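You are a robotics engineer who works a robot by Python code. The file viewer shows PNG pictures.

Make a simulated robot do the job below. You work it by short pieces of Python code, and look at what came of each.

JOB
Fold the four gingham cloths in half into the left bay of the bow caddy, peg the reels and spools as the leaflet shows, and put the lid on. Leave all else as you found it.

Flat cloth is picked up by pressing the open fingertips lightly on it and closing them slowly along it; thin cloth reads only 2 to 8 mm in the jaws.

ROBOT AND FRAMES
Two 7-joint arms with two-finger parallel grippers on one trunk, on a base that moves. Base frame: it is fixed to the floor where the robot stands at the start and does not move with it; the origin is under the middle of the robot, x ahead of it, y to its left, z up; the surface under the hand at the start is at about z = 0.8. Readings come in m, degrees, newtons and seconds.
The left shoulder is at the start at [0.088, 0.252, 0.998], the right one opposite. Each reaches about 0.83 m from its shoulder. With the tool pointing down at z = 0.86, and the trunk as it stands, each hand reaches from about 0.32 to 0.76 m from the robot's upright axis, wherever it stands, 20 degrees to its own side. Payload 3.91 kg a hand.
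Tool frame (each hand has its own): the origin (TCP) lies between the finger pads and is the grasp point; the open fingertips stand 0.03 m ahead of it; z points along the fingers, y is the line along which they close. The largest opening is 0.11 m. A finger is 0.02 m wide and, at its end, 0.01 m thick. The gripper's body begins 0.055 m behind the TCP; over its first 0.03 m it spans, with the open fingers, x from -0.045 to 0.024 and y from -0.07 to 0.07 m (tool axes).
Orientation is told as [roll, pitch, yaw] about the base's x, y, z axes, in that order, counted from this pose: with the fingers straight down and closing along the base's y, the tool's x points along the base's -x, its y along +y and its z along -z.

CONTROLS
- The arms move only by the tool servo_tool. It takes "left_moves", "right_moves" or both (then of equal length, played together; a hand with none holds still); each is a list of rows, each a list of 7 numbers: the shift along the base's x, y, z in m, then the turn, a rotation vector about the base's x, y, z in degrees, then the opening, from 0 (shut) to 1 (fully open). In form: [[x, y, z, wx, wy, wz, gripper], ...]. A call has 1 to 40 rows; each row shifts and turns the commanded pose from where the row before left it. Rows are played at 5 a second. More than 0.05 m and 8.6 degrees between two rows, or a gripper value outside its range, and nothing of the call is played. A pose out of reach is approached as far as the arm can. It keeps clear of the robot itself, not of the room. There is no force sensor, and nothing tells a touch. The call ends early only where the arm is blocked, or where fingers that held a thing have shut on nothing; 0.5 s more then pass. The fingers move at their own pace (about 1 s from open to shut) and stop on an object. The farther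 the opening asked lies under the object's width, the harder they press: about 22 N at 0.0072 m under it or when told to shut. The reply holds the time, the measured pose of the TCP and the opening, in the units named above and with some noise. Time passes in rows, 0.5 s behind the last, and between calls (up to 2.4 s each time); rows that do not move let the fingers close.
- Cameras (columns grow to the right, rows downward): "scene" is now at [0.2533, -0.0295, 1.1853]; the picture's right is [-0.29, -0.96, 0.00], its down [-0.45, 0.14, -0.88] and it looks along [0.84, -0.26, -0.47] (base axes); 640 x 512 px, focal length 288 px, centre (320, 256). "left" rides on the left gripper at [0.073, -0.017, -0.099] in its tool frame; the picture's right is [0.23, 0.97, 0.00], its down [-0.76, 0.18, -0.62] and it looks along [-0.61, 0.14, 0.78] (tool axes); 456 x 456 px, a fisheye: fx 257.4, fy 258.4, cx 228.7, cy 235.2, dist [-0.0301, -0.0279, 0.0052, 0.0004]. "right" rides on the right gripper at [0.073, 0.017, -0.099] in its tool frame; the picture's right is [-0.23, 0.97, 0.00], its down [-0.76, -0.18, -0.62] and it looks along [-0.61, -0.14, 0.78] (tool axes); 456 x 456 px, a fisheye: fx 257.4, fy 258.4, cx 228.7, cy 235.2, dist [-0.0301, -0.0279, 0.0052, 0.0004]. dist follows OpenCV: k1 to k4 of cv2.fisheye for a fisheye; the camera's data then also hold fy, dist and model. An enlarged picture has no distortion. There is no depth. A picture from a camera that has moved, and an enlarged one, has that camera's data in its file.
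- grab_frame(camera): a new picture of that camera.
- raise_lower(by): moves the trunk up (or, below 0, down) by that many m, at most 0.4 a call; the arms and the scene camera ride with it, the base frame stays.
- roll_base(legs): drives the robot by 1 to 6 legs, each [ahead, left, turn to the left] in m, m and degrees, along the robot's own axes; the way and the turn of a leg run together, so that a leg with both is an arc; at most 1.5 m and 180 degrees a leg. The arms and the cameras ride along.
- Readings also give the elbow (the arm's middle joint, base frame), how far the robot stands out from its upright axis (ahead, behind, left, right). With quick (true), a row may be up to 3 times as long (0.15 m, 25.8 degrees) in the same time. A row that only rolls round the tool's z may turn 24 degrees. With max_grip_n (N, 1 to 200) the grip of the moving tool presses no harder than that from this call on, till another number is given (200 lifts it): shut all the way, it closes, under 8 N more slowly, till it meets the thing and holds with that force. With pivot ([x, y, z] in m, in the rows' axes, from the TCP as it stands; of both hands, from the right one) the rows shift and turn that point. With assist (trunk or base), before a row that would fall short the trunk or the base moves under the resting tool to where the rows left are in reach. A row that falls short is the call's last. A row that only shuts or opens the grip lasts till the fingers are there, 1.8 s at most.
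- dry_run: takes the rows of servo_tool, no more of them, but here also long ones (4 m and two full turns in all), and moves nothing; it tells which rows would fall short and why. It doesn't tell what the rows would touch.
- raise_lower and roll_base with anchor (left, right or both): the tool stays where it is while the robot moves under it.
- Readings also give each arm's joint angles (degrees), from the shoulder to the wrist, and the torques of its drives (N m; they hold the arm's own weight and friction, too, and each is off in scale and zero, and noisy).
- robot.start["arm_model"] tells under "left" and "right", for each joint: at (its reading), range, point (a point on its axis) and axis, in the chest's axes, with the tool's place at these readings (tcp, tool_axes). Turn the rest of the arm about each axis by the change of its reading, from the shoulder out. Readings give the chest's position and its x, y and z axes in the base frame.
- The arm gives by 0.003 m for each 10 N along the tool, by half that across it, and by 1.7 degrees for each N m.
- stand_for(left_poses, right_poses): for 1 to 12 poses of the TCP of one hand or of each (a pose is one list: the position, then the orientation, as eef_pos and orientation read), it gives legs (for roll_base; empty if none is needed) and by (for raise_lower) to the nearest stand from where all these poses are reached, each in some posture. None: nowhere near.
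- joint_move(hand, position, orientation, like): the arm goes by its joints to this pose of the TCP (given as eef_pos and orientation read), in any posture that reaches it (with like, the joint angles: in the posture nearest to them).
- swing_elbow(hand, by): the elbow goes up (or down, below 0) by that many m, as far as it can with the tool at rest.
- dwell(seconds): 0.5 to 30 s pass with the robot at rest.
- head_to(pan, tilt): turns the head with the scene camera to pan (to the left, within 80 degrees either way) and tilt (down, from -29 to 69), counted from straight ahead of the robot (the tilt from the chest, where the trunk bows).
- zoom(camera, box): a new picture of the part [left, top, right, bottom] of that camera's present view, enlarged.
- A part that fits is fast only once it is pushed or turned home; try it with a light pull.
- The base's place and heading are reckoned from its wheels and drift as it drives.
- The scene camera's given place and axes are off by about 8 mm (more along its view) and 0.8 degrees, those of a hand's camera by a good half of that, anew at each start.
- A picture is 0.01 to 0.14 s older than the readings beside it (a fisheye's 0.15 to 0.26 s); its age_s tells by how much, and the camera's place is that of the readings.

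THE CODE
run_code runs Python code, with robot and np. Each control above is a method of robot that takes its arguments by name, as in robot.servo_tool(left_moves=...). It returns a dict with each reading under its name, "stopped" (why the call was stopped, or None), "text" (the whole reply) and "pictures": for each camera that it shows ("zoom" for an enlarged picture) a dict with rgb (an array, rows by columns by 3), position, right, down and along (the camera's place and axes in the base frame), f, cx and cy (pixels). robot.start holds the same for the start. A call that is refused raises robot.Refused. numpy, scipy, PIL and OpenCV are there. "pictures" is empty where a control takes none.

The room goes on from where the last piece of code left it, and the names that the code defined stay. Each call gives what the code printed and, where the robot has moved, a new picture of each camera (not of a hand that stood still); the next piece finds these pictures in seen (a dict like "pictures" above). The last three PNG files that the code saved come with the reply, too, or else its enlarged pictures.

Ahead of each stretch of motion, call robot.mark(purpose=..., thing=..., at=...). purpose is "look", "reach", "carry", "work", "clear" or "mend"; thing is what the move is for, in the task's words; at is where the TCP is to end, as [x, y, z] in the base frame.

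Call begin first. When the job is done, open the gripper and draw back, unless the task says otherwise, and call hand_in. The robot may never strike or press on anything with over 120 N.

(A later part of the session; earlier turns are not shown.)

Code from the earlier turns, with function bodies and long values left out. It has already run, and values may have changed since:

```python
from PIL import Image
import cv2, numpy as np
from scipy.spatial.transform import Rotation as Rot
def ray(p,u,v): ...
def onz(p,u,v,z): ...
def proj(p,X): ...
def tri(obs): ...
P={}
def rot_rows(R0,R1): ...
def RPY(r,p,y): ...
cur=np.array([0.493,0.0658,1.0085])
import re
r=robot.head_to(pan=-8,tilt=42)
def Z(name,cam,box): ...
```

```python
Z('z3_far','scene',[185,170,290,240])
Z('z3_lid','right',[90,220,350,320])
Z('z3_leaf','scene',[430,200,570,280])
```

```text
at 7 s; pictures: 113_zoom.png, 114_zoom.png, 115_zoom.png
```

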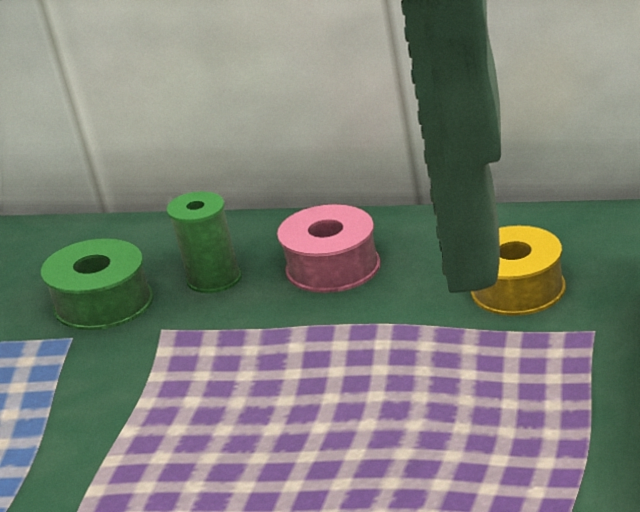

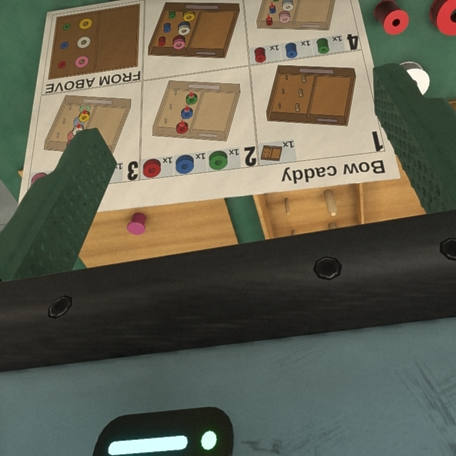

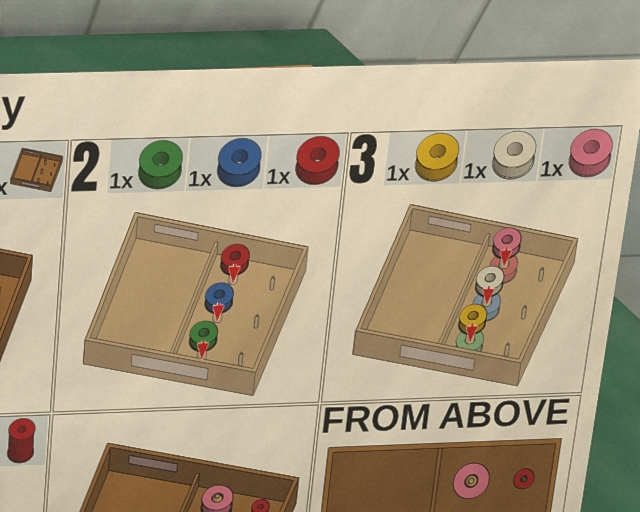

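```python
from scipy.optimize import least_squares
# bookkeeping: picture -> (camera, parent picture, stand)
META={}
def reg(name,cam,parent,stand): META[name]=dict(cam=cam,parent=parent,stand=stand)
for n,c,par in [('0scene','scene','0scene'),('z_caddy0','scene','0scene'),('z_reels0','scene','0scene'),('1scene','scene','1scene'),('z_cloth1','scene','1scene'),('z_caddy1','scene','1scene'),('2scene','scene','2scene'),
  ('0left','left','0left'),('0right','right','0right'),('z_r1','right','0right'),('z_r_base','right','0right'),('z_r_right','right','0right'),
  ('3scene','scene','3scene'),('z3_cl','scene','3scene'),('z3_caddy','scene','3scene'),('z3_far','scene','3scene'),('3left','left','3left'),('z3_lcl','left','3left'),('3right','right','3right'),('z3_lid','right','3right')]:
    reg(n,c,par,0)
OBS=[]
def ob(pic,**kw):
    for k,v in kw.items(): OBS.append((pic,k,float(v[0]),float(v[1])))
ob('z3_cl',rNL=(234,488),rNR=(549,466),rFR=(560,248),rFL=(320,260),pNL=(326,228),pNR=(556,228),pFR=(577,98),pFL=(389,98),bNL=(53,245),bNR=(295,233),bFR=(352,101),bFL=(156,108),yNR=(163,500),yFR=(289,266),yFL=(47,264),Rblue=(606,406))
ob('z3_lcl',rNR=(133,83),rNL=(364,159),rFR=(85,298),rFL=(266,342),pNR=(85,319),pNL=(256,369),bNR=(277,372),yNR=(411,170),yFR=(288,343),Rblue=(71,110),Rred=(14,184),cFLt=(36,300))
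ob('z_cloth1',rNL=(246,343),rNR=(535,464),rFR=(594,252),pNR=(595,232),bNL=(222,131),bNR=(373,168),bFL=(317,73),yNL=(32,236),yNR=(195,326),yFR=(359,190),yFL=(212,140))
ob('2scene',rNL=(115,143),rNR=(291,153),rFR=(306,37),rFL=(163,30),Rblue=(327,122),Rred=(362,80),Rwhite=(397,38),Sred=(430,74),Sblue=(441,104))
ob('z_r_base',rNR=(269,283),rFR=(213,406),Rblue=(239,315),Rred=(191,366),Sred=(153,376),Sblue=(150,347))
ob('z_r1',rFR=(163,80),pNR=(159,102),pNL=(417,83),pFL=(271,230),bFR=(312,223),Rpink=(194,277),Rgreen=(307,257),Sgreen=(264,286))
ob('z_reels0',rFR=(70,99),Rblue=(152,376),Rred=(246,201),Rwhite=(324,62),Sred=(433,152),Sblue=(490,235),cFLb=(169,64))
ob('0left',rNR=(198,123),rNL=(364,180),Rblue=(149,146),yNR=(389,189),yNL=(448,235),Sblue=(44,149),Sred=(52,186))
ob('3left',yNL=(408,189),Sblue=(104,113),Sred=(106,139))
ob('z3_far',pFL=(161,331),pFR=(595,331),bFR=(72,338),Rpink=(325,228),Rgreen=(92,264),Sgreen=(195,205),Ryellow=(514,250))
ob('0scene',Ryellow=(215,242),lfBL=(372,383),lfTL=(352,191),lfBR=(588,342))
ob('3scene',lfBL=(376,335),lfTL=(378,201),lfBR=(553,326),lfTR=(572,197),yNL=(4,369))
ob('3right',lfBL=(290,114),lfBR=(111,145),lfTL=(326,241))
ob('0right',lfBL=(318,141),lfBR=(72,183))
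ob('z_caddy0',Rwhite=(285,465),cFLt=(90,338),cFLb=(108,467),cBLt=(64,129),divB=(297,150),pegB=(382,144),pegM=(422,193),pegF=(471,254),thinB=(484,156),pegBb=(382,215),pegMb=(420,270))
ob('z_caddy1',Rwhite=(212,423),cFLt=(62,249),cFLb=(32,354),cBLt=(58,62),cBRt=(590,136),divB=(283,136),pegB=(394,155),pegM=(437,218),pegF=(492,300),thinB=(523,201),pegBb=(362,223),pegMb=(399,291))
ob('z3_caddy',Rwhite=(273,479),cFLt=(104,349),cFLb=(112,455),cBLt=(78,75),cBRt=(567,48),divB=(317,106),pegB=(407,114),pegM=(440,188),pegF=(477,275),pegBb=(400,187),pegMb=(430,263))
ob('z3_lid',Sred=(396,21))
CAMS=['scene','left','right']
MOUNT={c:np.zeros(6) for c in CAMS}; STAND={0:np.zeros(3)}; SHOT={}; LM={}
def axes(p): return np.stack([p['right'],p['down'],p['along']],1)
def corrected(name,mount=None,stand=None,shot=None,world=True):
    p=P[name];m=META[name];A=axes(P[m['parent']])
    mo=(mount or MOUNT)[m['cam']]; sh=(shot if shot is not None else SHOT).get(m['parent'],np.zeros(6))
    Rw=Rot.from_rotvec(sh[3:]).as_matrix()@A@Rot.from_rotvec(mo[3:]).as_matrix()@np.linalg.inv(A)
    pos=np.array(p['position'])+A@mo[:3]+sh[:3]; B=Rw@axes(p)
    if world:
        st=(stand or STAND).get(m['stand'],np.zeros(3)); Rz=Rot.from_rotvec([0,0,st[2]]).as_matrix()
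        pos=Rz@pos+[st[0],st[1],0]; B=Rz@B
    q=dict(p); q.update(position=pos,right=B[:,0],down=B[:,1],along=B[:,2]); return q
TABLE_PTS=lambda k: (k[0] in 'rpby' and k[1:3] in('NL','NR','FL','FR')) or k in('cFLb','lfBL','lfBR','cFRb')
FIXED={}
ZT=0.8
def BA(verbose=True):
    global ZT
    names=sorted({o[1] for o in OBS}); pics=sorted({o[0] for o in OBS}); shots=sorted({META[p]['parent'] for p in pics}); stands=sorted({META[p]['stand'] for p in pics}-{0})
    for n in names:
        if n not in LM:
            oo=[(corrected(o[0]),o[2],o[3]) for o in OBS if o[1]==n]
            LM[n]=onz(*oo[0],0.8) if (TABLE_PTS(n) or len(oo)<2) else tri(oo)[0]
    idx={n:i for i,n in enumerate(names)}
    by={p:[o for o in OBS if o[0]==p] for p in pics}
    x0=np.concatenate([np.concatenate([MOUNT[c] for c in CAMS])]+[SHOT.get(s,np.zeros(6)) for s in shots]+[STAND.get(s,np.zeros(3)) for s in stands]+[[ZT]]+[LM[n] for n in names])
    def unpack(x):
        mo={c:x[6*i:6*i+6] for i,c in enumerate(CAMS)};k=18
        sh={s:x[k+6*i:k+6*i+6] for i,s in enumerate(shots)};k+=6*len(shots)
        st={0:np.zeros(3)};st.update({s:x[k+3*i:k+3*i+3] for i,s in enumerate(stands)});k+=3*len(stands)
        return mo,sh,st,x[k],x[k+1:].reshape(-1,3)
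    def res(x,detail=False):
        mo,sh,st,zt,L=unpack(x);R=[];D=[]
        for p in pics:
            q=corrected(p,mo,st,sh); e=proj(q,L[[idx[o[1]] for o in by[p]]])-np.array([o[2:4] for o in by[p]])
            R.append(e.ravel()/(1.2 if p.startswith('z') else 0.9)); D+=[(p,o[1],np.round(ee,1)) for o,ee in zip(by[p],e)]
        if detail: return D
        for c in CAMS:
            s=1 if c=='scene' else 0.6
            R.append(mo[c]/(s*np.array([.005,.005,.007,.009,.009,.009])))
        for s in shots:
            R.append(sh[s]/(np.array([.0007]*3+[.001]*3) if META[s]['cam']=='scene' else np.array([.002]*3+[.004]*3)))
        for s in stands: R.append(st[s]/[.05,.05,.05])
        R.append([(L[idx[n],2]-zt-(0.002 if n[0] in 'rpby' else 0))/0.0015 for n in names if TABLE_PTS(n)]); R.append([(zt-0.8)/0.01])
        for n in FIXED:
            if n in idx: R.append((L[idx[n]]-FIXED[n][0])/FIXED[n][1])
        R.append((L[:,2]-0.83)/0.5)
        return np.concatenate(R)
    s=least_squares(res,x0,loss='soft_l1',f_scale=2,x_scale=0.01)
    mo,sh,st,ZT,L=unpack(s.x);MOUNT.update(mo);SHOT.update(sh);STAND.update(st)
    for n in names: LM[n]=L[idx[n]]
    if verbose:
        print('cost',s.cost,'ZT',ZT)
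        for c in CAMS: print(c,mo[c][:3],np.degrees(mo[c][3:]))
        for k in stands: print('stand',k,st[k][:2],np.degrees(st[k][2]))
        print('outliers',[d for d in res(s.x,True) if np.abs(d[2]).max()>2.5])
BA()
for n in sorted(LM): print(n,LM[n])
for s in SHOT: print(s,SHOT[s])
```

```text
cost 111.81224417595443 ZT 0.7947438164393408
scene [0.0049 0.0029 0.0069] [ 0.3031  0.5758 -0.1224]
left [ 0.0035  0.0007 -0.0004] [ 0.1245  0.0481 -0.0416]
right [ 0.0009  0.0013 -0.0044] [-0.1191 -0.009   0.0716]
outliers [('z3_caddy', 'cFLt', array([1. , 4.5])), ('z3_lcl', 'cFLt', array([-15.7,  30.7])), ('z_caddy1', 'cFLt', array([ 0., -3.])), ('z_caddy1', 'cFLb', array([-3.1, -0.2]))]
Rblue [ 0.5324 -0.0187  0.8207]
Rgreen [1.1014 0.269  0.8225]
Rpink [1.1245 0.1379 0.8222]
Rred [ 0.6166 -0.0706  0.8185]
Rwhite [ 0.7077 -0.1309  0.8224]
Ryellow [1.0947 0.0267 0.8163]
Sblue [ 0.5416 -0.1673  0.8423]
Sgreen [1.1223 0.2083 0.8447]
Sred [ 0.597  -0.1595  0.8434]
bFL [1.0812 0.5308 0.7966]
bFR [1.0648 0.2809 0.7966]
bNL [0.8285 0.5475 0.7966]
bNR [0.8139 0.2988 0.7968]
cBLt [ 1.0795 -0.0522  0.8742]
cBRt [ 1.0833 -0.4174  0.8695]
cFLb [ 0.7673 -0.046   0.7957]
cFLt [ 0.7542 -0.0446  0.8848]
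divB [ 1.068  -0.2264  0.8421]
lfBL [ 0.5233 -0.2063  0.7956]
lfBR [ 0.486  -0.6319  0.7948]
lfTL [ 0.6698 -0.2189  1.0605]
lfTR [ 0.9718 -1.0936  0.83  ]
pFL [1.0652 0.2316 0.7969]
pFR [ 1.0316 -0.0169  0.7967]
pNL [0.8159 0.267  0.7972]
pNR [0.7831 0.0183 0.797 ]
pegB [ 1.0151 -0.2798  0.8617]
pegBb [ 1.0071 -0.2776  0.8065]
pegF [ 0.8242 -0.2753  0.8627]
pegM [ 0.9203 -0.2781  0.862 ]
pegMb [ 0.9124 -0.2751  0.8073]
rFL [0.7668 0.2639 0.7964]
rFR [0.7516 0.0147 0.7957]
rNL [0.5155 0.2812 0.7965]
rNR [0.501  0.0326 0.7955]
thinB [ 1.008  -0.3604  0.8447]
yFL [0.7995 0.5412 0.7968]
yFR [0.762  0.2938 0.7969]
yNL [0.551  0.5806 0.7969]
yNR [0.514  0.3343 0.7965]
0left [ 0.0003  0.0008  0.0002 -0.0004 -0.0005  0.001 ]
0right [-0.0007  0.0004  0.0007  0.0005  0.0004 -0.0015]
0scene [ 0.0001 -0.     -0.0003 -0.0001  0.0004  0.0003]
1scene [-0.0002 -0.      0.0001  0.0001  0.0001 -0.0008]
2scene [ 0.0001  0.0001  0.      0.0001 -0.0001  0.0001]
3left [-0.0004  0.0006  0.      0.0002  0.0017 -0.0004]
3right [ 0.0007 -0.      0.0003 -0.0004 -0.0016  0.0009]
3scene [ 0.0001 -0.0003  0.     -0.0001 -0.0004  0.0003]
at 7 s; pictures: none, as the robot has not moved
```

```python
OBS[:]=[o for o in OBS if not(o[0]=='z3_lcl' and o[1]=='cFLt')]
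ob('z3_lcl',cFLb=(36,300))
BA()
for n in sorted(LM): print(n,LM[n])
for pts in (([1.03,-0.09,0.85],[0.82,-0.09,0.85]),([1.03,-0.19,0.95],[0.82,-0.19,0.95]),([1.12,0.14,0.82],None)):
    kw=dict(left_poses=[pts[0]+[0,0,0]])
    if pts[1]: kw['right_poses']=[pts[1]+[0,0,0]]
    print(pts,robot.stand_for(**kw)['text'])
q=corrected('3scene')
print('edge',[onz(q,u,v,ZT) for u,v in((0,389),(160,381),(320,372),(480,363),(635,355),(123,200),(500,191))])
```

```text
cost 37.443988353355195 ZT 0.7957115330287695
scene [0.0048 0.0029 0.0069] [ 0.3183  0.6021 -0.1378]
left [ 0.0028  0.0004 -0.    ] [ 0.1583  0.1034 -0.0031]
right [ 0.0011  0.0011 -0.005 ] [-0.1248 -0.0133  0.0683]
outliers [('z_caddy1', 'cFLt', array([-1.1, -3.3])), ('z_caddy1', 'cFLb', array([-2.7, -0.4]))]
Rblue [ 0.5318 -0.0188  0.8217]
Rgreen [1.0997 0.2682 0.8237]
Rpink [1.1229 0.1374 0.8234]
Rred [ 0.6156 -0.0705  0.8197]
Rwhite [ 0.7084 -0.1313  0.8221]
Ryellow [1.0955 0.0264 0.8162]
Sblue [ 0.541  -0.1671  0.8431]
Sgreen [1.1207 0.2077 0.8458]
Sred [ 0.5962 -0.1594  0.8442]
bFL [1.0796 0.5295 0.7976]
bFR [1.0633 0.2802 0.7976]
bNL [0.8272 0.5461 0.7976]
bNR [0.8123 0.2978 0.7979]
cBLt [ 1.0806 -0.0524  0.874 ]
cBRt [ 1.0847 -0.4182  0.8693]
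cFLb [ 0.7674 -0.0463  0.796 ]
cFLt [ 0.7651 -0.0457  0.8786]
divB [ 1.0695 -0.227   0.8418]
lfBL [ 0.5227 -0.2062  0.7966]
lfBR [ 0.4855 -0.6313  0.7958]
lfTL [ 0.6692 -0.2187  1.0609]
lfTR [ 0.9734 -1.096   0.83  ]
pFL [1.0638 0.231  0.798 ]
pFR [ 1.0307 -0.0172  0.7977]
pNL [0.8145 0.2661 0.7983]
pNR [0.7819 0.0181 0.7979]
pegB [ 1.0164 -0.2805  0.8614]
pegBb [ 1.0086 -0.2783  0.806 ]
pegF [ 0.8254 -0.276   0.8622]
pegM [ 0.9216 -0.2788  0.8616]
pegMb [ 0.9138 -0.2758  0.8068]
rFL [0.7654 0.263  0.7975]
rFR [0.7504 0.0144 0.7968]
rNL [0.5149 0.2804 0.7975]
rNR [0.5005 0.0324 0.7965]
thinB [ 1.0105 -0.3619  0.8439]
yFL [0.7984 0.5399 0.7978]
yFR [0.7606 0.2929 0.798 ]
yNL [0.5504 0.5791 0.7979]
yNR [0.5135 0.3334 0.7975]
([1.03, -0.09, 0.85], [0.82, -0.09, 0.85]) legs: [[0.45, -0.15, 0.0], [0.0, 0.0, -15.0]]
by: 0.0
([1.03, -0.19, 0.95], [0.82, -0.19, 0.95]) legs: [[0.45, -0.15, 0.0], [0.0, 0.0, -15.0]]
by: 0.0
([1.12, 0.14, 0.82], None) legs: [[0.45, -0.075, 0.0], [0.0, 0.0, -15.0]]
by: 0.0
edge [array([0.5082, 0.5626, 0.7957]), array([0.4803, 0.257 , 0.7957]), array([ 0.4531, -0.0652,  0.7957]), array([ 0.4242, -0.4069,  0.7957]), array([ 0.3931, -0.7566,  0.7957]), array([1.2318, 0.5797, 0.7957]), array([ 1.1064, -0.9061,  0.7957])]
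at 7 s; pictures: scene
```

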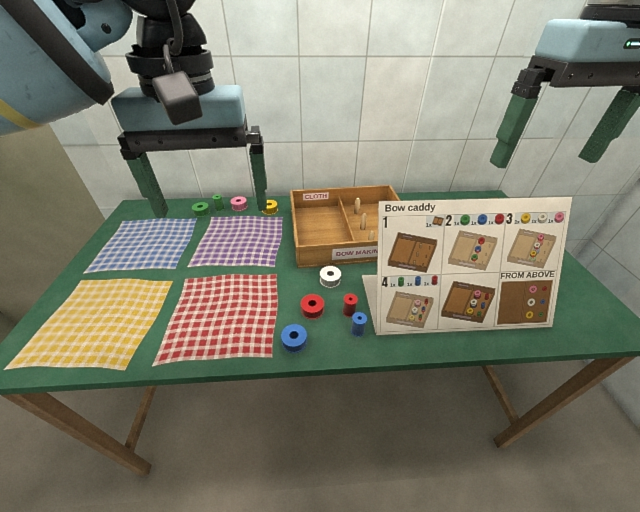

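```python
cur=np.array([0.4932,0.0654,1.208])
for z in (0.68,0.72,0.76,0.8,0.85,0.9,1.0):
  for y in (0.0,0.08,0.15,0.19):
    out=[]
    for name,R in (('in',RPY(-60,0,-60)),('in2',RPY(-35,0,-80)),('in3',RPY(-80,0,-50))):
        t=robot.dry_run(left_moves=[list(np.array([0.30,y,z])-cur)+list(R.as_rotvec(degrees=True))+[0],[-0.45,0,0,0,0,0,0]])['text']
        m=re.search(r'row (\d): ([^;]*); short by ([\d.]+) m',t)
        tip=R.apply([0,0,-0.03])
        out.append((m.group(1),m.group(2)[:18],round(-0.15+float(m.group(3))+tip[0],3),round(z+tip[2],3)) if m else t[:40])
    print(z,y,out)
```

```text
0.68 0.0 [('1', 'joint 7 at its end', np.float64(-0.045), np.float64(0.665)), ('1', 'joint 7 at its end', np.float64(-0.045), np.float64(0.655)), ('1', 'joint 7 at its end', np.float64(-0.035), np.float64(0.675))]
0.68 0.08 [('1', 'joint 7 at its end', np.float64(-0.032), np.float64(0.665)), ('1', 'joint 7 at its end', np.float64(-0.028), np.float64(0.655)), ('1', 'joint 7 at its end', np.float64(-0.024), np.float64(0.675))]
0.68 0.15 [('1', 'joint 7 at its end', np.float64(-0.012), np.float64(0.665)), ('1', 'joint 7 at its end', np.float64(-0.006), np.float64(0.655)), ('1', 'joint 7 at its end', np.float64(-0.009), np.float64(0.675))]
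0.68 0.19 [('1', 'joint 7 at its end', np.float64(0.001), np.float64(0.665)), ('1', 'joint 7 at its end', np.float64(0.01), np.float64(0.655)), ('1', 'joint 7 at its end', np.float64(0.002), np.float64(0.675))]
0.72 0.0 [('1', 'joint 7 at its end', np.float64(-0.075), np.float64(0.705)), ('1', 'joint 7 at its end', np.float64(-0.07), np.float64(0.695)), ('1', 'joint 7 at its end', np.float64(-0.06), np.float64(0.715))]
0.72 0.08 [('1', 'joint 7 at its end', np.float64(-0.057), np.float64(0.705)), ('1', 'joint 7 at its end', np.float64(-0.049), np.float64(0.695)), ('1', 'joint 7 at its end', np.float64(-0.049), np.float64(0.715))]
0.72 0.15 [('1', 'joint 7 at its end', np.float64(-0.04), np.float64(0.705)), ('1', 'joint 7 at its end', np.float64(-0.026), np.float64(0.695)), ('1', 'joint 7 at its end', np.float64(-0.04), np.float64(0.715))]
0.72 0.19 [('1', 'joint 7 at its end', np.float64(-0.026), np.float64(0.705)), ('1', 'joint 7 at its end', np.float64(-0.011), np.float64(0.695)), ('1', 'joint 7 at its end', np.float64(-0.027), np.float64(0.715))]
0.76 0.0 [('1', 'joint 7 at its end', np.float64(-0.095), np.float64(0.745)), ('1', 'joint 7 at its end', np.float64(-0.086), np.float64(0.735)), ('1', 'joint 7 at its end', np.float64(-0.088), np.float64(0.755))]
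0.76 0.08 [('1', 'joint 7 at its end', np.float64(-0.081), np.float64(0.745)), ('1', 'joint 7 at its end', np.float64(-0.069), np.float64(0.735)), ('1', 'joint 7 at its end', np.float64(-0.08), np.float64(0.755))]
0.76 0.15 [('1', 'joint 7 at its end', np.float64(-0.064), np.float64(0.745)), ('1', 'joint 7 at its end', np.float64(-0.046), np.float64(0.735)), ('1', 'joint 6, 7 at its ', np.float64(-0.067), np.float64(0.755))]
0.76 0.19 [('1', 'joint 7 at its end', np.float64(-0.051), np.float64(0.745)), ('1', 'joint 7 at its end', np.float64(-0.03), np.float64(0.735)), ('1', 'joint 6, 7 at its ', np.float64(-0.058), np.float64(0.755))]
0.8 0.0 [('1', 'joint 7 at its end', np.float64(-0.12), np.float64(0.785)), ('1', 'joint 7 at its end', np.float64(-0.106), np.float64(0.775)), ('1', 'joint 7 at its end', np.float64(-0.115), np.float64(0.795))]
0.8 0.08 [('1', 'joint 7 at its end', np.float64(-0.107), np.float64(0.785)), ('1', 'joint 7 at its end', np.float64(-0.089), np.float64(0.775)), ('1', 'joint 7 at its end', np.float64(-0.108), np.float64(0.795))]
0.8 0.15 [('1', 'joint 7 at its end', np.float64(-0.091), np.float64(0.785)), ('1', 'joint 7 at its end', np.float64(-0.065), np.float64(0.775)), ('1', 'joint 6, 7 at its ', np.float64(-0.096), np.float64(0.795))]
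0.8 0.19 [('1', 'joint 6, 7 at its ', np.float64(-0.079), np.float64(0.785)), ('1', 'joint 7 at its end', np.float64(-0.05), np.float64(0.775)), ('1', 'joint 6, 7 at its ', np.float64(-0.086), np.float64(0.795))]
0.85 0.0 [('1', 'joint 7 at its end', np.float64(-0.152), np.float64(0.835)), ('1', 'joint 7 at its end', np.float64(-0.13), np.float64(0.825)), ('1', 'joint 7 at its end', np.float64(-0.15), np.float64(0.845))]
0.85 0.08 [('1', 'joint 7 at its end', np.float64(-0.138), np.float64(0.835)), ('1', 'joint 7 at its end', np.float64(-0.113), np.float64(0.825)), ('1', 'joint 6, 7 at its ', np.float64(-0.144), np.float64(0.845))]
0.85 0.15 [('1', 'joint 6, 7 at its ', np.float64(-0.123), np.float64(0.835)), ('1', 'joint 7 at its end', np.float64(-0.092), np.float64(0.825)), ('1', 'joint 6, 7 at its ', np.float64(-0.13), np.float64(0.845))]
0.85 0.19 [('1', 'joint 6, 7 at its ', np.float64(-0.109), np.float64(0.835)), ('1', 'joint 7 at its end', np.float64(-0.074), np.float64(0.825)), ('1', 'joint 6, 7 at its ', np.float64(-0.118), np.float64(0.845))]
0.9 0.0 [('2', 'the arm would meet', np.float64(0.086), np.float64(0.885)), ('1', 'joint 7 at its end', np.float64(-0.153), np.float64(0.875)), ('2', 'the arm would meet', np.float64(0.074), np.float64(0.895))]
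0.9 0.08 [('2', 'the arm would meet', np.float64(0.087), np.float64(0.885)), ('1', 'joint 7 at its end', np.float64(-0.138), np.float64(0.875)), ('2', 'the arm would meet', np.float64(0.074), np.float64(0.895))]
0.9 0.15 [('1', 'joint 6, 7 at its ', np.float64(-0.154), np.float64(0.885)), ('1', 'joint 6, 7 at its ', np.float64(-0.116), np.float64(0.875)), ('1', 'joint 6, 7 at its ', np.float64(-0.161), np.float64(0.895))]
0.9 0.19 [('1', 'joint 6, 7 at its ', np.float64(-0.138), np.float64(0.885)), ('1', 'joint 6, 7 at its ', np.float64(-0.101), np.float64(0.875)), ('1', 'joint 6, 7 at its ', np.float64(-0.149), np.float64(0.895))]
1.0 0.0 [('2', 'the arm would meet', np.float64(0.12), np.float64(0.985)), ('2', 'the arm would meet', np.float64(0.132), np.float64(0.975)), ('2', 'the arm would meet', np.float64(0.108), np.float64(0.995))]
1.0 0.08 [('2', 'the arm would meet', np.float64(0.122), np.float64(0.985)), ('2', 'the arm would meet', np.float64(0.132), np.float64(0.975)), ('2', 'the arm would meet', np.float64(0.108), np.float64(0.995))]
1.0 0.15 [('2', 'the arm would meet', np.float64(0.122), np.float64(0.985)), ('1', 'joint 6, 7 at its ', np.float64(-0.162), np.float64(0.975)), ('2', 'the arm would meet', np.float64(0.108), np.float64(0.995))]
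1.0 0.19 [('2', 'the arm would meet', np.float64(0.122), np.float64(0.985)), ('1', 'joint 6, 7 at its ', np.float64(-0.145), np.float64(0.975)), ('2', 'the arm would meet', np.float64(0.107), np.float64(0.995))]
at 7 s; pictures: scene
```

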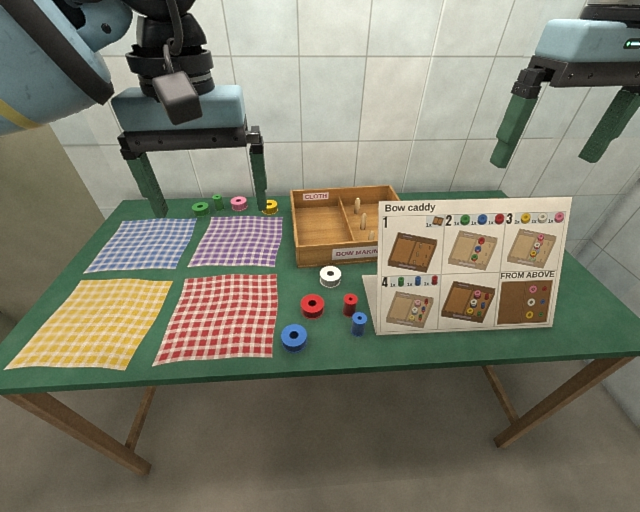

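```python
import time
q=corrected('3scene'); print('table legs',onz(q,147,472,0),onz(q,499,445,0))
ST={'id':0}; LAST={}; CMD={}; GR={'left':1.0,'right':1.0}
def upd(r,sync=False):
    LAST.update({k:v for k,v in r.items() if k not in('pictures','text')})
    if sync or r.get('stopped'):
        for h in('left','right'): CMD[h]=(np.array(r[h+'_eef_pos']),RPY(*r[h+'_orientation']))
    if r.get('stopped'): print('STOPPED',r['stopped'])
    return r
upd(r,True)
def Rz(a): return Rot.from_rotvec([0,0,a])
def w2t(p): s=STAND[ST['id']]; return Rz(-s[2]).apply(np.array(p,float)-[s[0],s[1],0])
def t2w(p): s=STAND[ST['id']]; return Rz(s[2]).apply(np.array(p,float))+[s[0],s[1],0]
def w2tR(R): return Rz(-STAND[ST['id']][2])*R
def t2wR(R): return Rz(STAND[ST['id']][2])*R
def here(h): return t2w(CMD[h][0]),t2wR(CMD[h][1]),GR[h]
def status():
    for h in('left','right'):
        print(h,'w',t2w(LAST[h+'_eef_pos']),'ori',LAST[h+'_orientation'],'err',np.array(LAST[h+'_eef_pos'])-CMD[h][0],'wid',LAST[h+'_width'],'elbow',t2w(LAST[h+'_elbow']),'\n   q',LAST[h+'_joint angles'],'tq',LAST[h+'_joint torques'])
    print('t',LAST['time_s'],'base',LAST['robot x, y, heading'],'chest',LAST['chest position'])
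def ease(n,kind):
    t=np.arange(1,n+1)/n
    return {'lin':t,'io':(1-np.cos(np.pi*t))/2*0.6+0.4*t,'in':0.6*(1-np.cos(np.pi*t/2))+0.4*t,'out':0.6*np.sin(np.pi*t/2)+0.4*t}[kind]
def line(a,b,n,kind='io',via=None):
    dR=(b[1]*a[1].inv()).as_rotvec(); out=[]
    for s in ease(n,kind):
        A=np.array(a[0],float);B=np.array(b[0],float)
        if via is None: p=A+(B-A)*s
        elif len(via)==1: p=(1-s)**2*A+2*s*(1-s)*np.array(via[0])+s*s*B
        else: p=(1-s)**3*A+3*s*(1-s)**2*np.array(via[0])+3*s*s*(1-s)*np.array(via[1])+s**3*B
        out.append((p,Rot.from_rotvec(dR*s)*a[1],a[2]+(b[2]-a[2])*s))
    return out
def torows(h,poses):
    p0,R0=CMD[h];rows=[]
    for p,R,g in poses:
        p=w2t(p);R=w2tR(R)
        rows.append([float(x) for x in list(p-p0)+list((R*R0.inv()).as_rotvec(degrees=True))+[min(1,max(0,g))]]);p0,R0=p,R
    return rows,(p0,R0)
def play(left=None,right=None,dry=False,check=True,**kw):
    a={};end={}
    for h,ps in(('left',left),('right',right)):
        if ps:
            a[h+'_moves'],end[h]=torows(h,ps); m=np.array(a[h+'_moves'])
            assert np.linalg.norm(m[:,:3],axis=1).max()<0.0499 and np.linalg.norm(m[:,3:6],axis=1).max()<8.59,(h,np.linalg.norm(m[:,:3],axis=1).max(),np.linalg.norm(m[:,3:6],axis=1).max())
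    if check or dry:
        t=robot.dry_run(**a)['text']
        if dry: return t
        assert 'every row is in reach' in t,t
    r=robot.servo_tool(**a,**kw)
    for h in end: CMD[h]=end[h]; GR[h]=a[h+'_moves'][-1][6]
    upd(r); return r
def drive(*targets,**kw):
    x,y,hd=LAST['robot x, y, heading'];legs=[]
    for (X,Y,H) in targets:
        t=w2t([X,Y,0]);H=H-np.degrees(STAND[ST['id']][2]);dth=np.radians(H-hd)
        d=Rz(-np.radians(hd)).apply([t[0]-x,t[1]-y,0])
        if abs(dth)>1e-3: d=Rz(-dth/2).apply(d)*(dth/2)/np.sin(dth/2)   # the leg is an arc
        legs.append([float(d[0]),float(d[1]),float(np.degrees(dth))]);x,y,hd=t[0],t[1],H
    t0=LAST['time_s'];r=robot.roll_base(legs=legs,**kw)
    new=max(STAND)+1;STAND[new]=STAND[ST['id']].copy();ST['id']=new
    upd(r,True);print('legs',np.round(legs,3),'took',r['time_s']-t0,'->',r['robot x, y, heading']);return r
def centreline(c,inset=0.027):
    n=(LM[c+'NL']+LM[c+'NR'])/2;f=(LM[c+'FL']+LM[c+'FR'])/2;e=(f-n)/np.linalg.norm(f-n)
    return n+e*inset,f-e*inset,np.degrees(np.arctan2(e[1],e[0]))
n,f,yaw=centreline('r');print(n,f,yaw)
robot.mark(purpose='reach',thing='red gingham cloth',at=[float(f[0]),float(f[1]),0.826])
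r=drive((0.10,0.09,-15)); status()
```

```text
table legs [0.5403 0.5926 0.    ] [ 0.4263 -0.8194  0.    ]
[0.5346 0.1545 0.797 ] [0.731  0.1406 0.7971] -4.043365085414719
legs [[  0.089   0.104 -15.2  ]] took 2.2 -> [0.1009, 0.091, -15.8]
left w [0.5937 0.0212 1.2084] ori [-0.1, -0.2, -15.7] err [0. 0. 0.] wid 0.11 elbow [0.535  0.302  1.2821] 
   q [122.4, 16.7, -73.6, 81.5, -80.2, 111.1, -111.7] tq [19.64, 0.31, 10.23, -0.05, 0.16, -0.25, 0.03]
right w [ 0.4562 -0.3548  1.26  ] ori [0.4, 0.5, -15.7] err [0. 0. 0.] wid 0.11 elbow [ 0.152  -0.395   1.4301] 
   q [-6.0, 139.7, 36.3, 90.0, 134.1, -90.3, 26.9] tq [16.45, 6.29, 8.32, -7.09, -0.06, -0.02, 0.15]
t 9.4 base [0.1009, 0.091, -15.8] chest [0.1249, 0.0837, 1.2071]
at 9 s; pictures: scene, right, left
```

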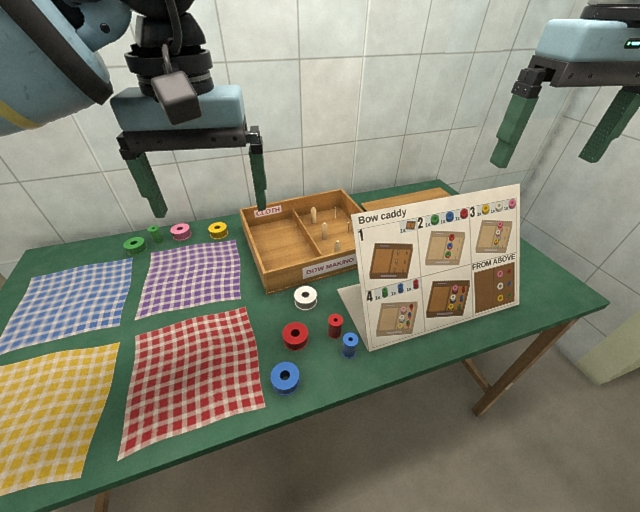

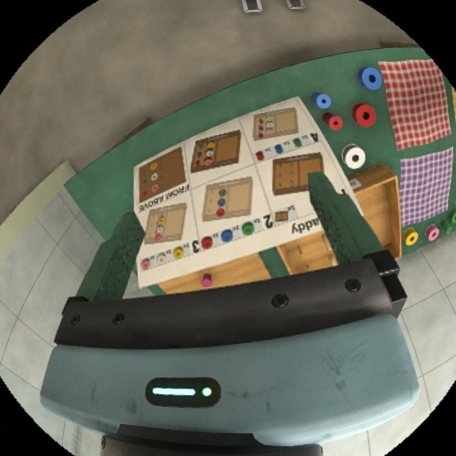

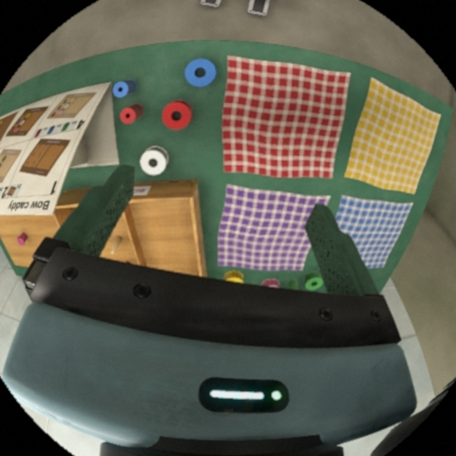

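```python
from scipy import ndimage as ndi
CNT={'n':10}
def snap(cam,pic=None):
    CNT['n']+=1;name=f"{CNT['n']}{cam}"
    P[name]=pic if pic is not None else robot.grab_frame(camera=cam)['pictures'][cam]
    reg(name,cam,name,ST['id']);return name
def zoomat(parent,X,half=None,box=None):
    cam=META[parent]['cam'];H,W=P[parent]['rgb'].shape[:2]
    if box is None:
        u,v=proj(corrected(parent),X)[0];hw=half or (54 if cam=='scene' else 40);hh=hw*H/W
        u=np.clip(u,hw,W-hw);v=np.clip(v,hh,H-hh);box=[u-hw,v-hh,u+hw,v+hh]
    CNT['n']+=1;name=f"z{CNT['n']}";Z(name,cam,np.round(box));reg(name,cam,parent,META[parent]['stand']);return name
def ortho(name,c,size,res=0.0003,z=None):
    # seen from above: up = +x, left = +y
    sx,sy=(size,size) if np.isscalar(size) else size
    nx,ny=int(round(sx/res))|1,int(round(sy/res))|1
    gx=c[0]+(nx//2-np.arange(nx))*res;gy=c[1]+(ny//2-np.arange(ny))*res
    G=np.stack(list(np.meshgrid(gx,gy,indexing='ij'))+[np.full((nx,ny),c[2] if z is None else z)],-1)
    uv=proj(corrected(name),G.reshape(-1,3)).reshape(nx,ny,2).astype(np.float32)
    return cv2.remap(P[name]['rgb'],uv[...,0]-0.0,uv[...,1]-0.0,cv2.INTER_CUBIC),G
def montage(ims,cols,fn,labels=None):
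    h=max(i.shape[0] for i in ims);w=max(i.shape[1] for i in ims);rows=-(-len(ims)//cols)
    M=np.zeros((rows*(h+2),cols*(w+2),3),np.uint8)
    for k,i in enumerate(ims):
        i=np.ascontiguousarray(i).copy()
        if labels: cv2.putText(i,labels[k],(3,14),0,0.45,(255,255,255),1,cv2.LINE_AA)
        r,c=divmod(k,cols);M[r*(h+2):r*(h+2)+i.shape[0],c*(w+2):c*(w+2)+i.shape[1]]=i
    Image.fromarray(M).save(fn)
def circfit(im,res,radii,search=0.015,c0=None,arc=None):
    f=cv2.GaussianBlur(np.sqrt(im.astype(np.float32)+4),(0,0),max(1.0,0.0004/res))
    gx=cv2.Sobel(f,cv2.CV_32F,1,0);gy=cv2.Sobel(f,cv2.CV_32F,0,1)
    a=np.linspace(0,2*np.pi,72,endpoint=False);ca,sa=np.cos(a),np.sin(a)
    n=im.shape[0]//2;m=im.shape[1]//2
    if c0 is not None: n,m=c0
    def score(cr,cc,rs,order=1):
        s=0
        for r in rs:
            rr=cr[...,None]+r/res*sa;c2=cc[...,None]+r/res*ca
            g=np.stack([ndi.map_coordinates(gx[...,k],[rr,c2],order=order)*ca+ndi.map_coordinates(gy[...,k],[rr,c2],order=order)*sa for k in range(3)],-1)
            s=s+np.sqrt(np.linalg.norm(g,axis=-1)+1e-3).mean(-1)
        return s
    k=np.arange(-int(search/res),int(search/res)+1,2.);CR,CC=np.meshgrid(n+k,m+k,indexing='ij')
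    s=score(CR,CC,radii,0);i=np.unravel_index(s.argmax(),s.shape);x=np.array([CR[i],CC[i]]+[r/res for r in radii])
    from scipy.optimize import minimize
    o=minimize(lambda x:-float(score(np.array([x[0]]),np.array([x[1]]),x[2:]*res)[0]),x,method='Nelder-Mead',options=dict(initial_simplex=np.vstack([x,x+np.eye(len(x))*1.5]),xatol=0.05,fatol=1e-4))
    return o.x[0],o.x[1],o.x[2:]*res,-o.fun
RAD={'R':[0.009,0.0255],'S':[0.0043,0.0145]}
def find_round(parent,names,add=True,search=0.015,pic=None):
    ims=[];lab=[]
    for nme in names:
        zn=pic or zoomat(parent,LM[nme]);res=0.0004
        im,G=ortho(zn,LM[nme],0.1,res);r,c,rad,sc=circfit(im,res,RAD[nme[0]],search)
        X=LM[nme]+[(im.shape[0]//2-r)*res,(im.shape[1]//2-c)*res,0];uv=proj(corrected(zn),X)[0]
        if add: ob(zn,**{nme:uv})
        im=im.copy()
        for x in rad: cv2.circle(im,(int(c*16),int(r*16)),int(x/res*16),(255,255,0),1,cv2.LINE_AA,4)
        ims.append(im);lab.append(nme+' '+parent);print(parent,nme,'off',(X-LM[nme])[:2],'rad',rad,'score',round(sc,2))
    return ims,lab
sn=snap('scene',seen['scene']);ln=snap('left',seen['left']);rn=snap('right',seen['right'])
I=[];L=[]
for par,names in((sn,['Rblue','Rred','Rwhite','Sred','Sblue','Ryellow','Rpink','Sgreen','Rgreen']),(ln,['Rblue','Rred','Rwhite','Sred','Sblue']),(rn,['Rblue','Rred','Rwhite','Sred','Sblue','Ryellow'])):
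    a,b=find_round(par,names,add=False);I+=a;L+=b
montage(I,5,'m.png',L)
```

```text
11scene Rblue off [-0.0017 -0.0039] rad [0.0103 0.028 ] score 8.64
11scene Rred off [-0.0021 -0.0045] rad [0.0103 0.0282] score 7.99
11scene Rwhite off [-0.0027 -0.0054] rad [0.0102 0.0282] score 10.8
11scene Sred off [-0.0032 -0.0045] rad [0.005  0.0162] score 8.63
11scene Sblue off [-0.0035 -0.0043] rad [0.005  0.0161] score 9.31
11scene Ryellow off [-0.0037 -0.0088] rad [0.0103 0.0285] score 8.95
11scene Rpink off [-0.0012 -0.009 ] rad [0.0102 0.0281] score 8.51
11scene Sgreen off [-0.0009 -0.0089] rad [0.0049 0.0161] score 6.78
11scene Rgreen off [ 0.     -0.0084] rad [0.0102 0.028 ] score 7.14
12left Rblue off [-0.0005 -0.0063] rad [0.0103 0.0281] score 7.46
12left Rred off [-0.0016 -0.0071] rad [0.0103 0.0283] score 6.8
12left Rwhite off [-0.0006 -0.0082] rad [0.0102 0.0283] score 9.78
12left Sred off [-0.002  -0.0074] rad [0.0049 0.0162] score 7.77
12left Sblue off [-0.0028 -0.0072] rad [0.0049 0.0162] score 8.06
13right Rblue off [-0.0022 -0.0057] rad [0.01   0.0282] score 6.51
13right Rred off [-0.0023 -0.0047] rad [0.0103 0.0283] score 7.08
13right Rwhite off [-0.0022 -0.007 ] rad [0.0102 0.0283] score 10.2
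13right Sred off [-0.0029 -0.0061] rad [0.005  0.0162] score 8.25
13right Sblue off [-0.0034 -0.0056] rad [0.0049 0.0162] score 8.79
13right Ryellow off [-0.0049 -0.0046] rad [0.0102 0.0287] score 7.49
at 9 s; pictures: m.png
```

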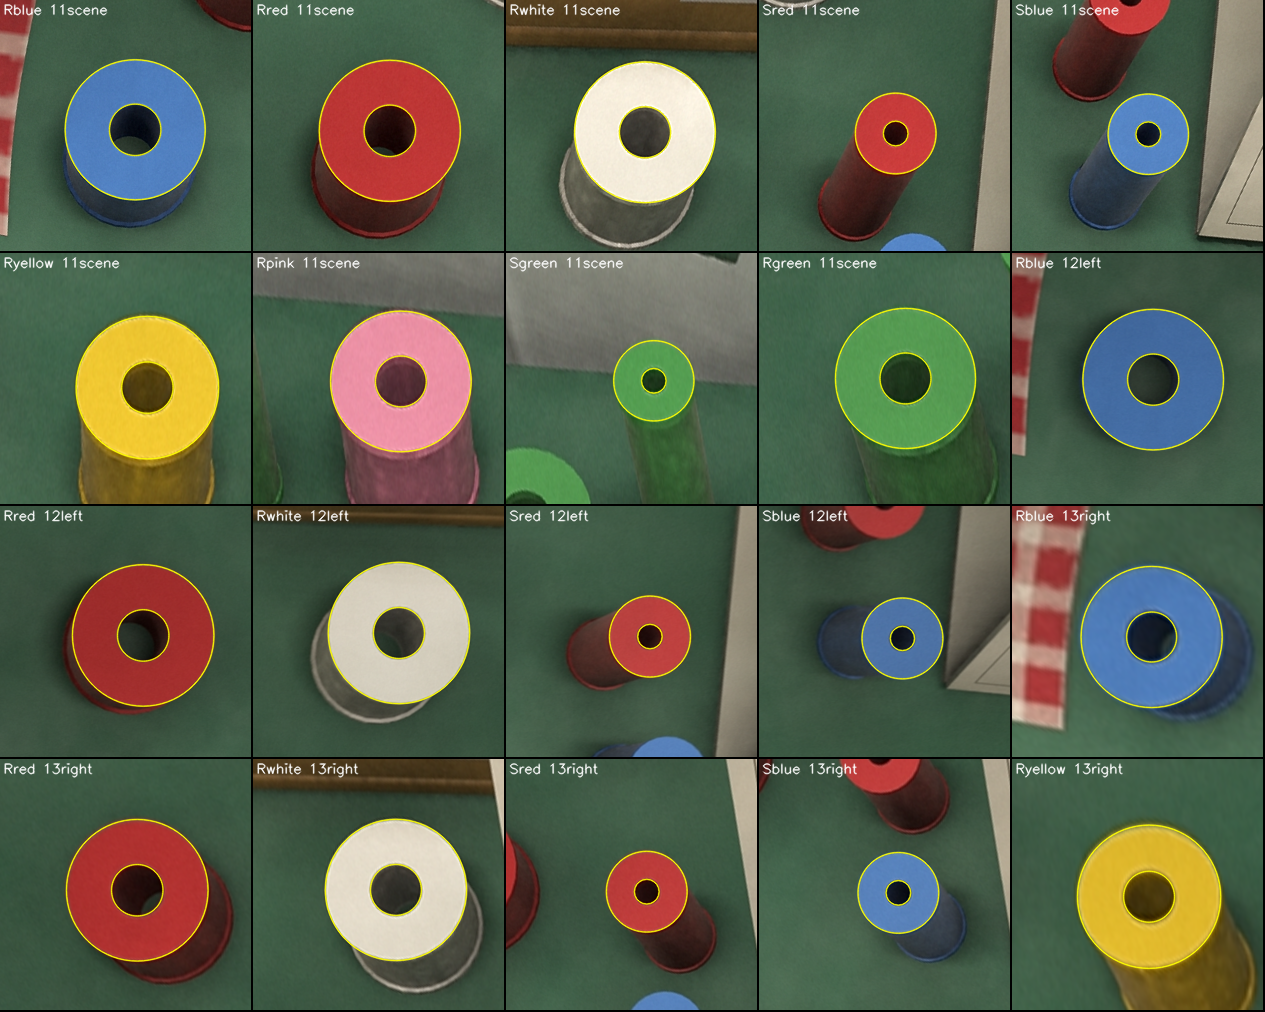

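```python
RAD={'R':[0.0102,0.028],'S':[0.005,0.016]}
import io,contextlib
def quiet(f,*a,**k):
    with contextlib.redirect_stdout(io.StringIO()): return f(*a,**k)
for par,names in((sn,['Rblue','Rred','Rwhite','Sred','Sblue','Ryellow','Rpink','Sgreen','Rgreen']),(ln,['Rblue','Rred','Rwhite','Sred','Sblue']),(rn,['Rblue','Rred','Rwhite','Sred','Sblue','Ryellow'])):
    quiet(find_round,par,names)
def notgreen(im):
    f=cv2.GaussianBlur(im.astype(np.float32),(0,0),1.0)
    g=(f[...,1]-f[...,0]>0.16*f[...,1])&(f[...,1]>f[...,2]*1.03)
    return ~g
def find_corners(parent,names,add=True,size=0.044):
    ims=[];lab=[]
    for nme in names:
        zn=zoomat(parent,LM[nme]);res=0.0002
        im,G=ortho(zn,LM[nme],size,res);m=notgreen(im)
        c=nme[0];ctr=np.mean([LM[c+k] for k in('NL','NR','FL','FR')],0);d=(LM[nme]-ctr)[:2];d/=np.linalg.norm(d)
        m=ndi.binary_opening(m,iterations=2);lb,_=ndi.label(m);s=(G[...,:2]-LM[nme][:2])@d
        k=lb.ravel()[s.argmin()] if False else np.bincount(lb[(s<-0.012)&m]).argmax()
        s2=np.where(lb==k,s,-1);top=s2>s2.max()-0.0004;X=G[top].mean(0)+np.r_[d*0.0006,0]
        if add: ob(zn,**{nme:proj(corrected(zn),X)[0]})
        im=im.copy();cv2.circle(im,(int(im.shape[1]//2-(X[1]-LM[nme][1])/res),int(im.shape[0]//2-(X[0]-LM[nme][0])/res)),5,(255,255,0),1,cv2.LINE_AA)
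        ims.append(im);lab.append(nme+' '+parent);print(parent,nme,'off',(X-LM[nme])[:2])
    return ims,lab
I=[];L=[]
for par,names in((sn,['rNL','rNR','rFL','rFR','pNL','pNR','pFL','pFR','bNR','bFR','yFR']),(ln,['rNL','rNR','rFL','rFR','pNR','pFR','yNR','yNL','yFR','yFL','bNL']),(rn,['rNR','rFR','pNR'])):
    a,b=find_corners(par,names);I+=a;L+=b
montage(I,7,'m.png',L)
BA()
zA=zoomat(sn,None,box=[232,180,377,296]);zB=zoomat(ln,None,box=[60,150,220,310])
Image.fromarray(P[zA]['rgb']).save('a.png');Image.fromarray(P[zB]['rgb']).save('b.png')
```

```text
11scene rNL off [-0.    -0.003]
11scene rNR off [-0.0028 -0.0042]
11scene rFL off [ 0.0017 -0.0057]
11scene rFR off [-0.0002 -0.0064]
11scene pNL off [-0.0015 -0.0063]
11scene pNR off [-0.004  -0.0054]
11scene pFL off [ 0.0017 -0.0084]
11scene pFR off [-0.0013 -0.0079]
11scene bNR off [-0.0015 -0.0067]
11scene bFR off [ 0.0009 -0.0089]
11scene yFR off [ 0.0019 -0.0061]
12left rNL off [ 0.0018 -0.0054]
12left rNR off [-0.0008 -0.0068]
12left rFL off [ 0.0041 -0.0071]
12left rFR off [ 0.0022 -0.0086]
12left pNR off [-0.0007 -0.0073]
12left pFR off [ 0.0035 -0.0099]
12left yNR off [ 0.0014 -0.0081]
12left yNL off [ 0.0041 -0.0073]
12left yFR off [ 0.0039 -0.0079]
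12left yFL off [ 0.0051 -0.0075]
12left bNL off [ 0.0032 -0.0068]
13right rNR off [-0.0039 -0.0071]
13right rFR off [ 0.0002 -0.0078]
13right pNR off [-0.0037 -0.0076]
cost 55.00635229162235 ZT 0.7940093414670333
scene [0.0047 0.0032 0.007 ] [ 0.3139  0.608  -0.1277]
left [0.0034 0.0012 0.0008] [0.3343 0.0971 0.0485]
right [ 0.0014  0.0005 -0.0046] [-0.1267 -0.0575  0.1211]
stand 1 [ 0.0022 -0.0001] 0.4644738583895811
outliers [('z_caddy1', 'cFLt', array([-1. , -3.5])), ('z_caddy1', 'cFLb', array([-2.8, -0.5])), ('z_r_base', 'Rred', array([3.1, 1.6]))]
at 9 s; pictures: m.png, a.png, b.png
```

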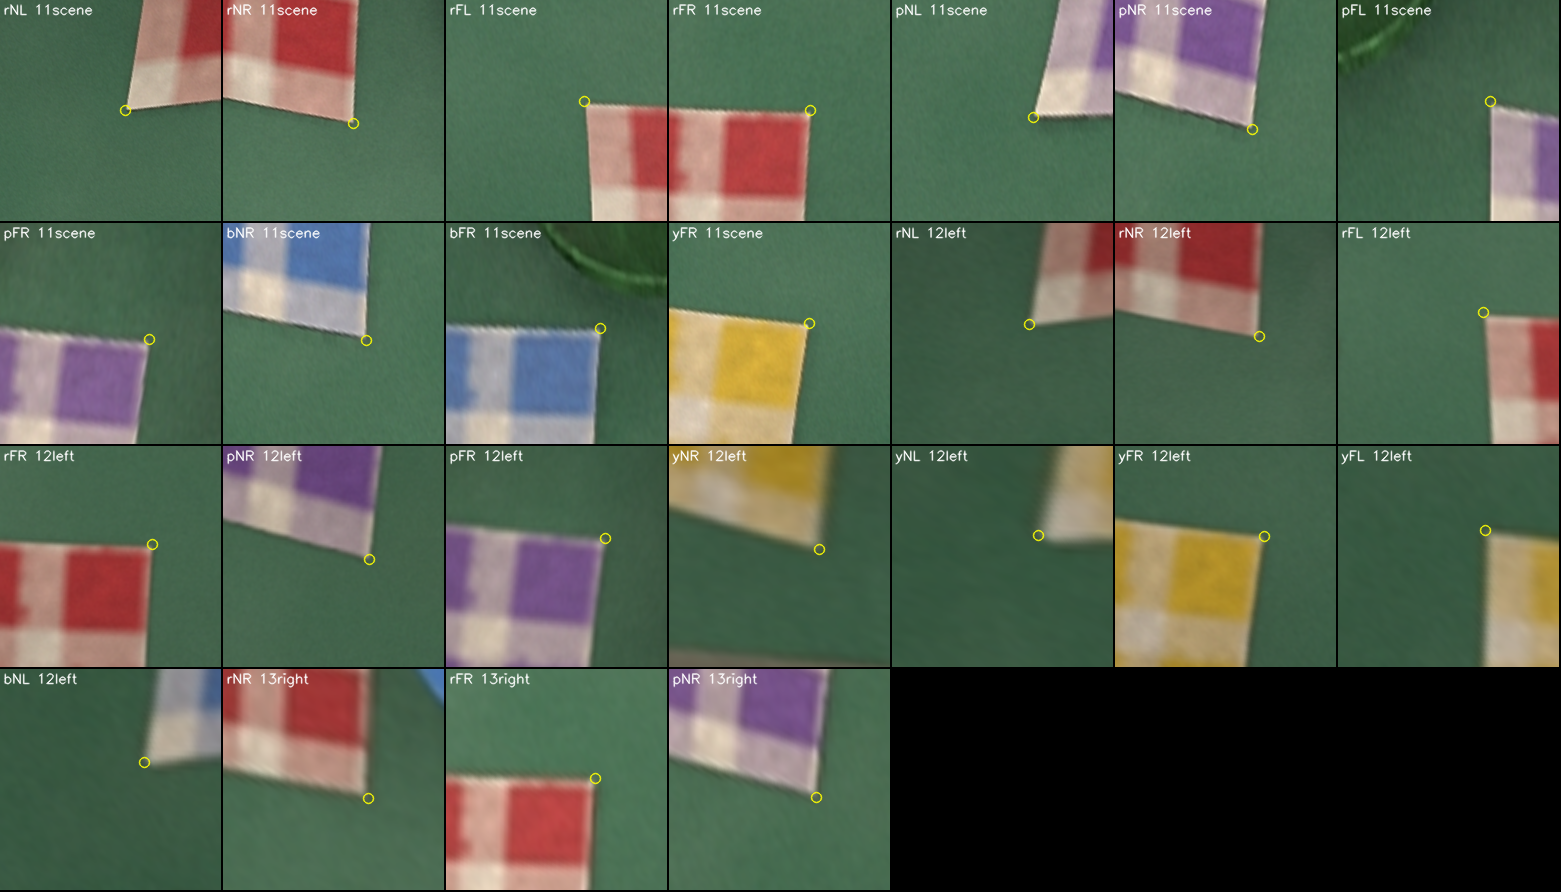

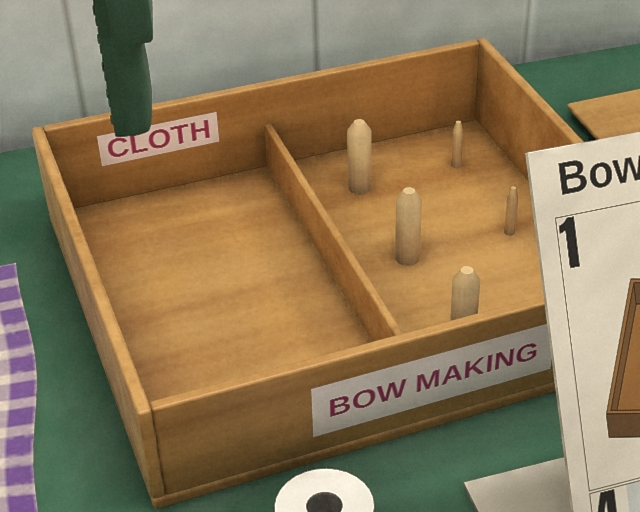

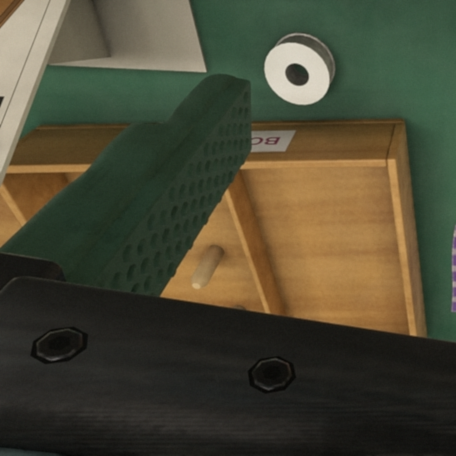

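```python
ob(zA,cBLt=(32,128),cBRt=(484,39),cFLb=(153,508),divB=(270,124),pegB=(360,121),pegM=(409,190),pegF=(466,270),thinB=(458,122),thinM=(513,188),pegBb=(358,189),pegMb=(407,259))
ob(zB,cFLt=(405,159),cFLb=(404,121),pegF=(198,286))
ob('z_caddy1',thinM=(584,273))
BA()
for k in('cFLt','cFLb','cBLt','cBRt','divB','pegF','pegM','pegB','thinB','thinM','pegBb','pegMb'): print(k,LM[k])
n,f,yaw=centreline('r');print(n,f,yaw)
Rg=RPY(0,0,yaw);G0=0.046/0.11
zh=0.875
Lp=line(here('left'),(np.r_[f[:2],zh],Rg,G0),16,via=[[0.72,0.14,1.12]])
Rp=line(here('right'),(np.r_[n[:2],zh],Rg,G0),16,via=[[0.43,-0.05,1.25],[0.50,0.14,1.08]])
print(play(Lp,Rp,dry=True))
robot.mark(purpose='reach',thing='red gingham cloth',at=[float(x) for x in w2t(np.r_[f[:2],0.825])])
r=play(Lp,Rp);status()
```

```text
cost 238.02398216037926 ZT 0.7945978165395616
scene [0.0049 0.0036 0.007 ] [ 0.3785  0.6141 -0.1094]
left [0.0028 0.0007 0.0004] [0.274  0.1076 0.0967]
right [ 0.0016 -0.0001 -0.005 ] [-0.161  -0.0752  0.1645]
stand 1 [0.0016 0.0001] 0.4649207034351936
outliers [('z3_caddy', 'cBRt', array([-2.7, -0.1])), ('z79', 'pegF', array([-1. , -3.1])), ('z80', 'cFLt', array([-9.9,  0.7])), ('z80', 'pegF', array([-30.6, -67.1])), ('z_caddy1', 'cFLt', array([-1.4, -3.5])), ('z_caddy1', 'cFLb', array([-3. , -0.7])), ('z_r_base', 'Rred', array([3.1, 1.5]))]
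cFLt [ 0.7651 -0.0456  0.8783]
cFLb [ 0.7693 -0.0464  0.7944]
cBLt [ 1.0819 -0.0529  0.8735]
cBRt [ 1.0813 -0.4172  0.87  ]
divB [ 1.0694 -0.2275  0.8417]
pegF [ 0.835  -0.2806  0.8558]
pegM [ 0.9219 -0.2792  0.8611]
pegB [ 1.0181 -0.2816  0.8605]
thinB [ 1.0148 -0.3641  0.8418]
thinM [ 0.921  -0.3628  0.8404]
pegBb [ 1.0109 -0.2791  0.8046]
pegMb [ 0.9152 -0.2765  0.8057]
[0.5346 0.1548 0.796 ] [0.7334 0.1407 0.796 ] -4.064470519009002
Traceback (most recent call last):
  File "code19", line 12, in <module>
    print(play(Lp,Rp,dry=True))
          ~~~~^^^^^^^^^^^^^^^^
  File "code16", line 46, in play
    assert np.linalg.norm(m[:,:3],axis=1).max()<0.0499 and np.linalg.norm(m[:,3:6],axis=1).max()<8.59,(h,np.linalg.norm(m[:,:3],axis=1).max(),np.linalg.norm(m[:,3:6],axis=1).max())
           ^^^^^^^^^^^^^^^^^^^^^^^^^^^^^^^^^^^^^^^^^^^^^^^^^^^^^^^^^^^^^^^^^^^^^^^^^^^^^^^^^^^^^^^^^^
AssertionError: ('right', np.float64(0.05810310850891111), np.float64(0.9347208066155205))
at 9 s; pictures: none, as the robot has not moved
```

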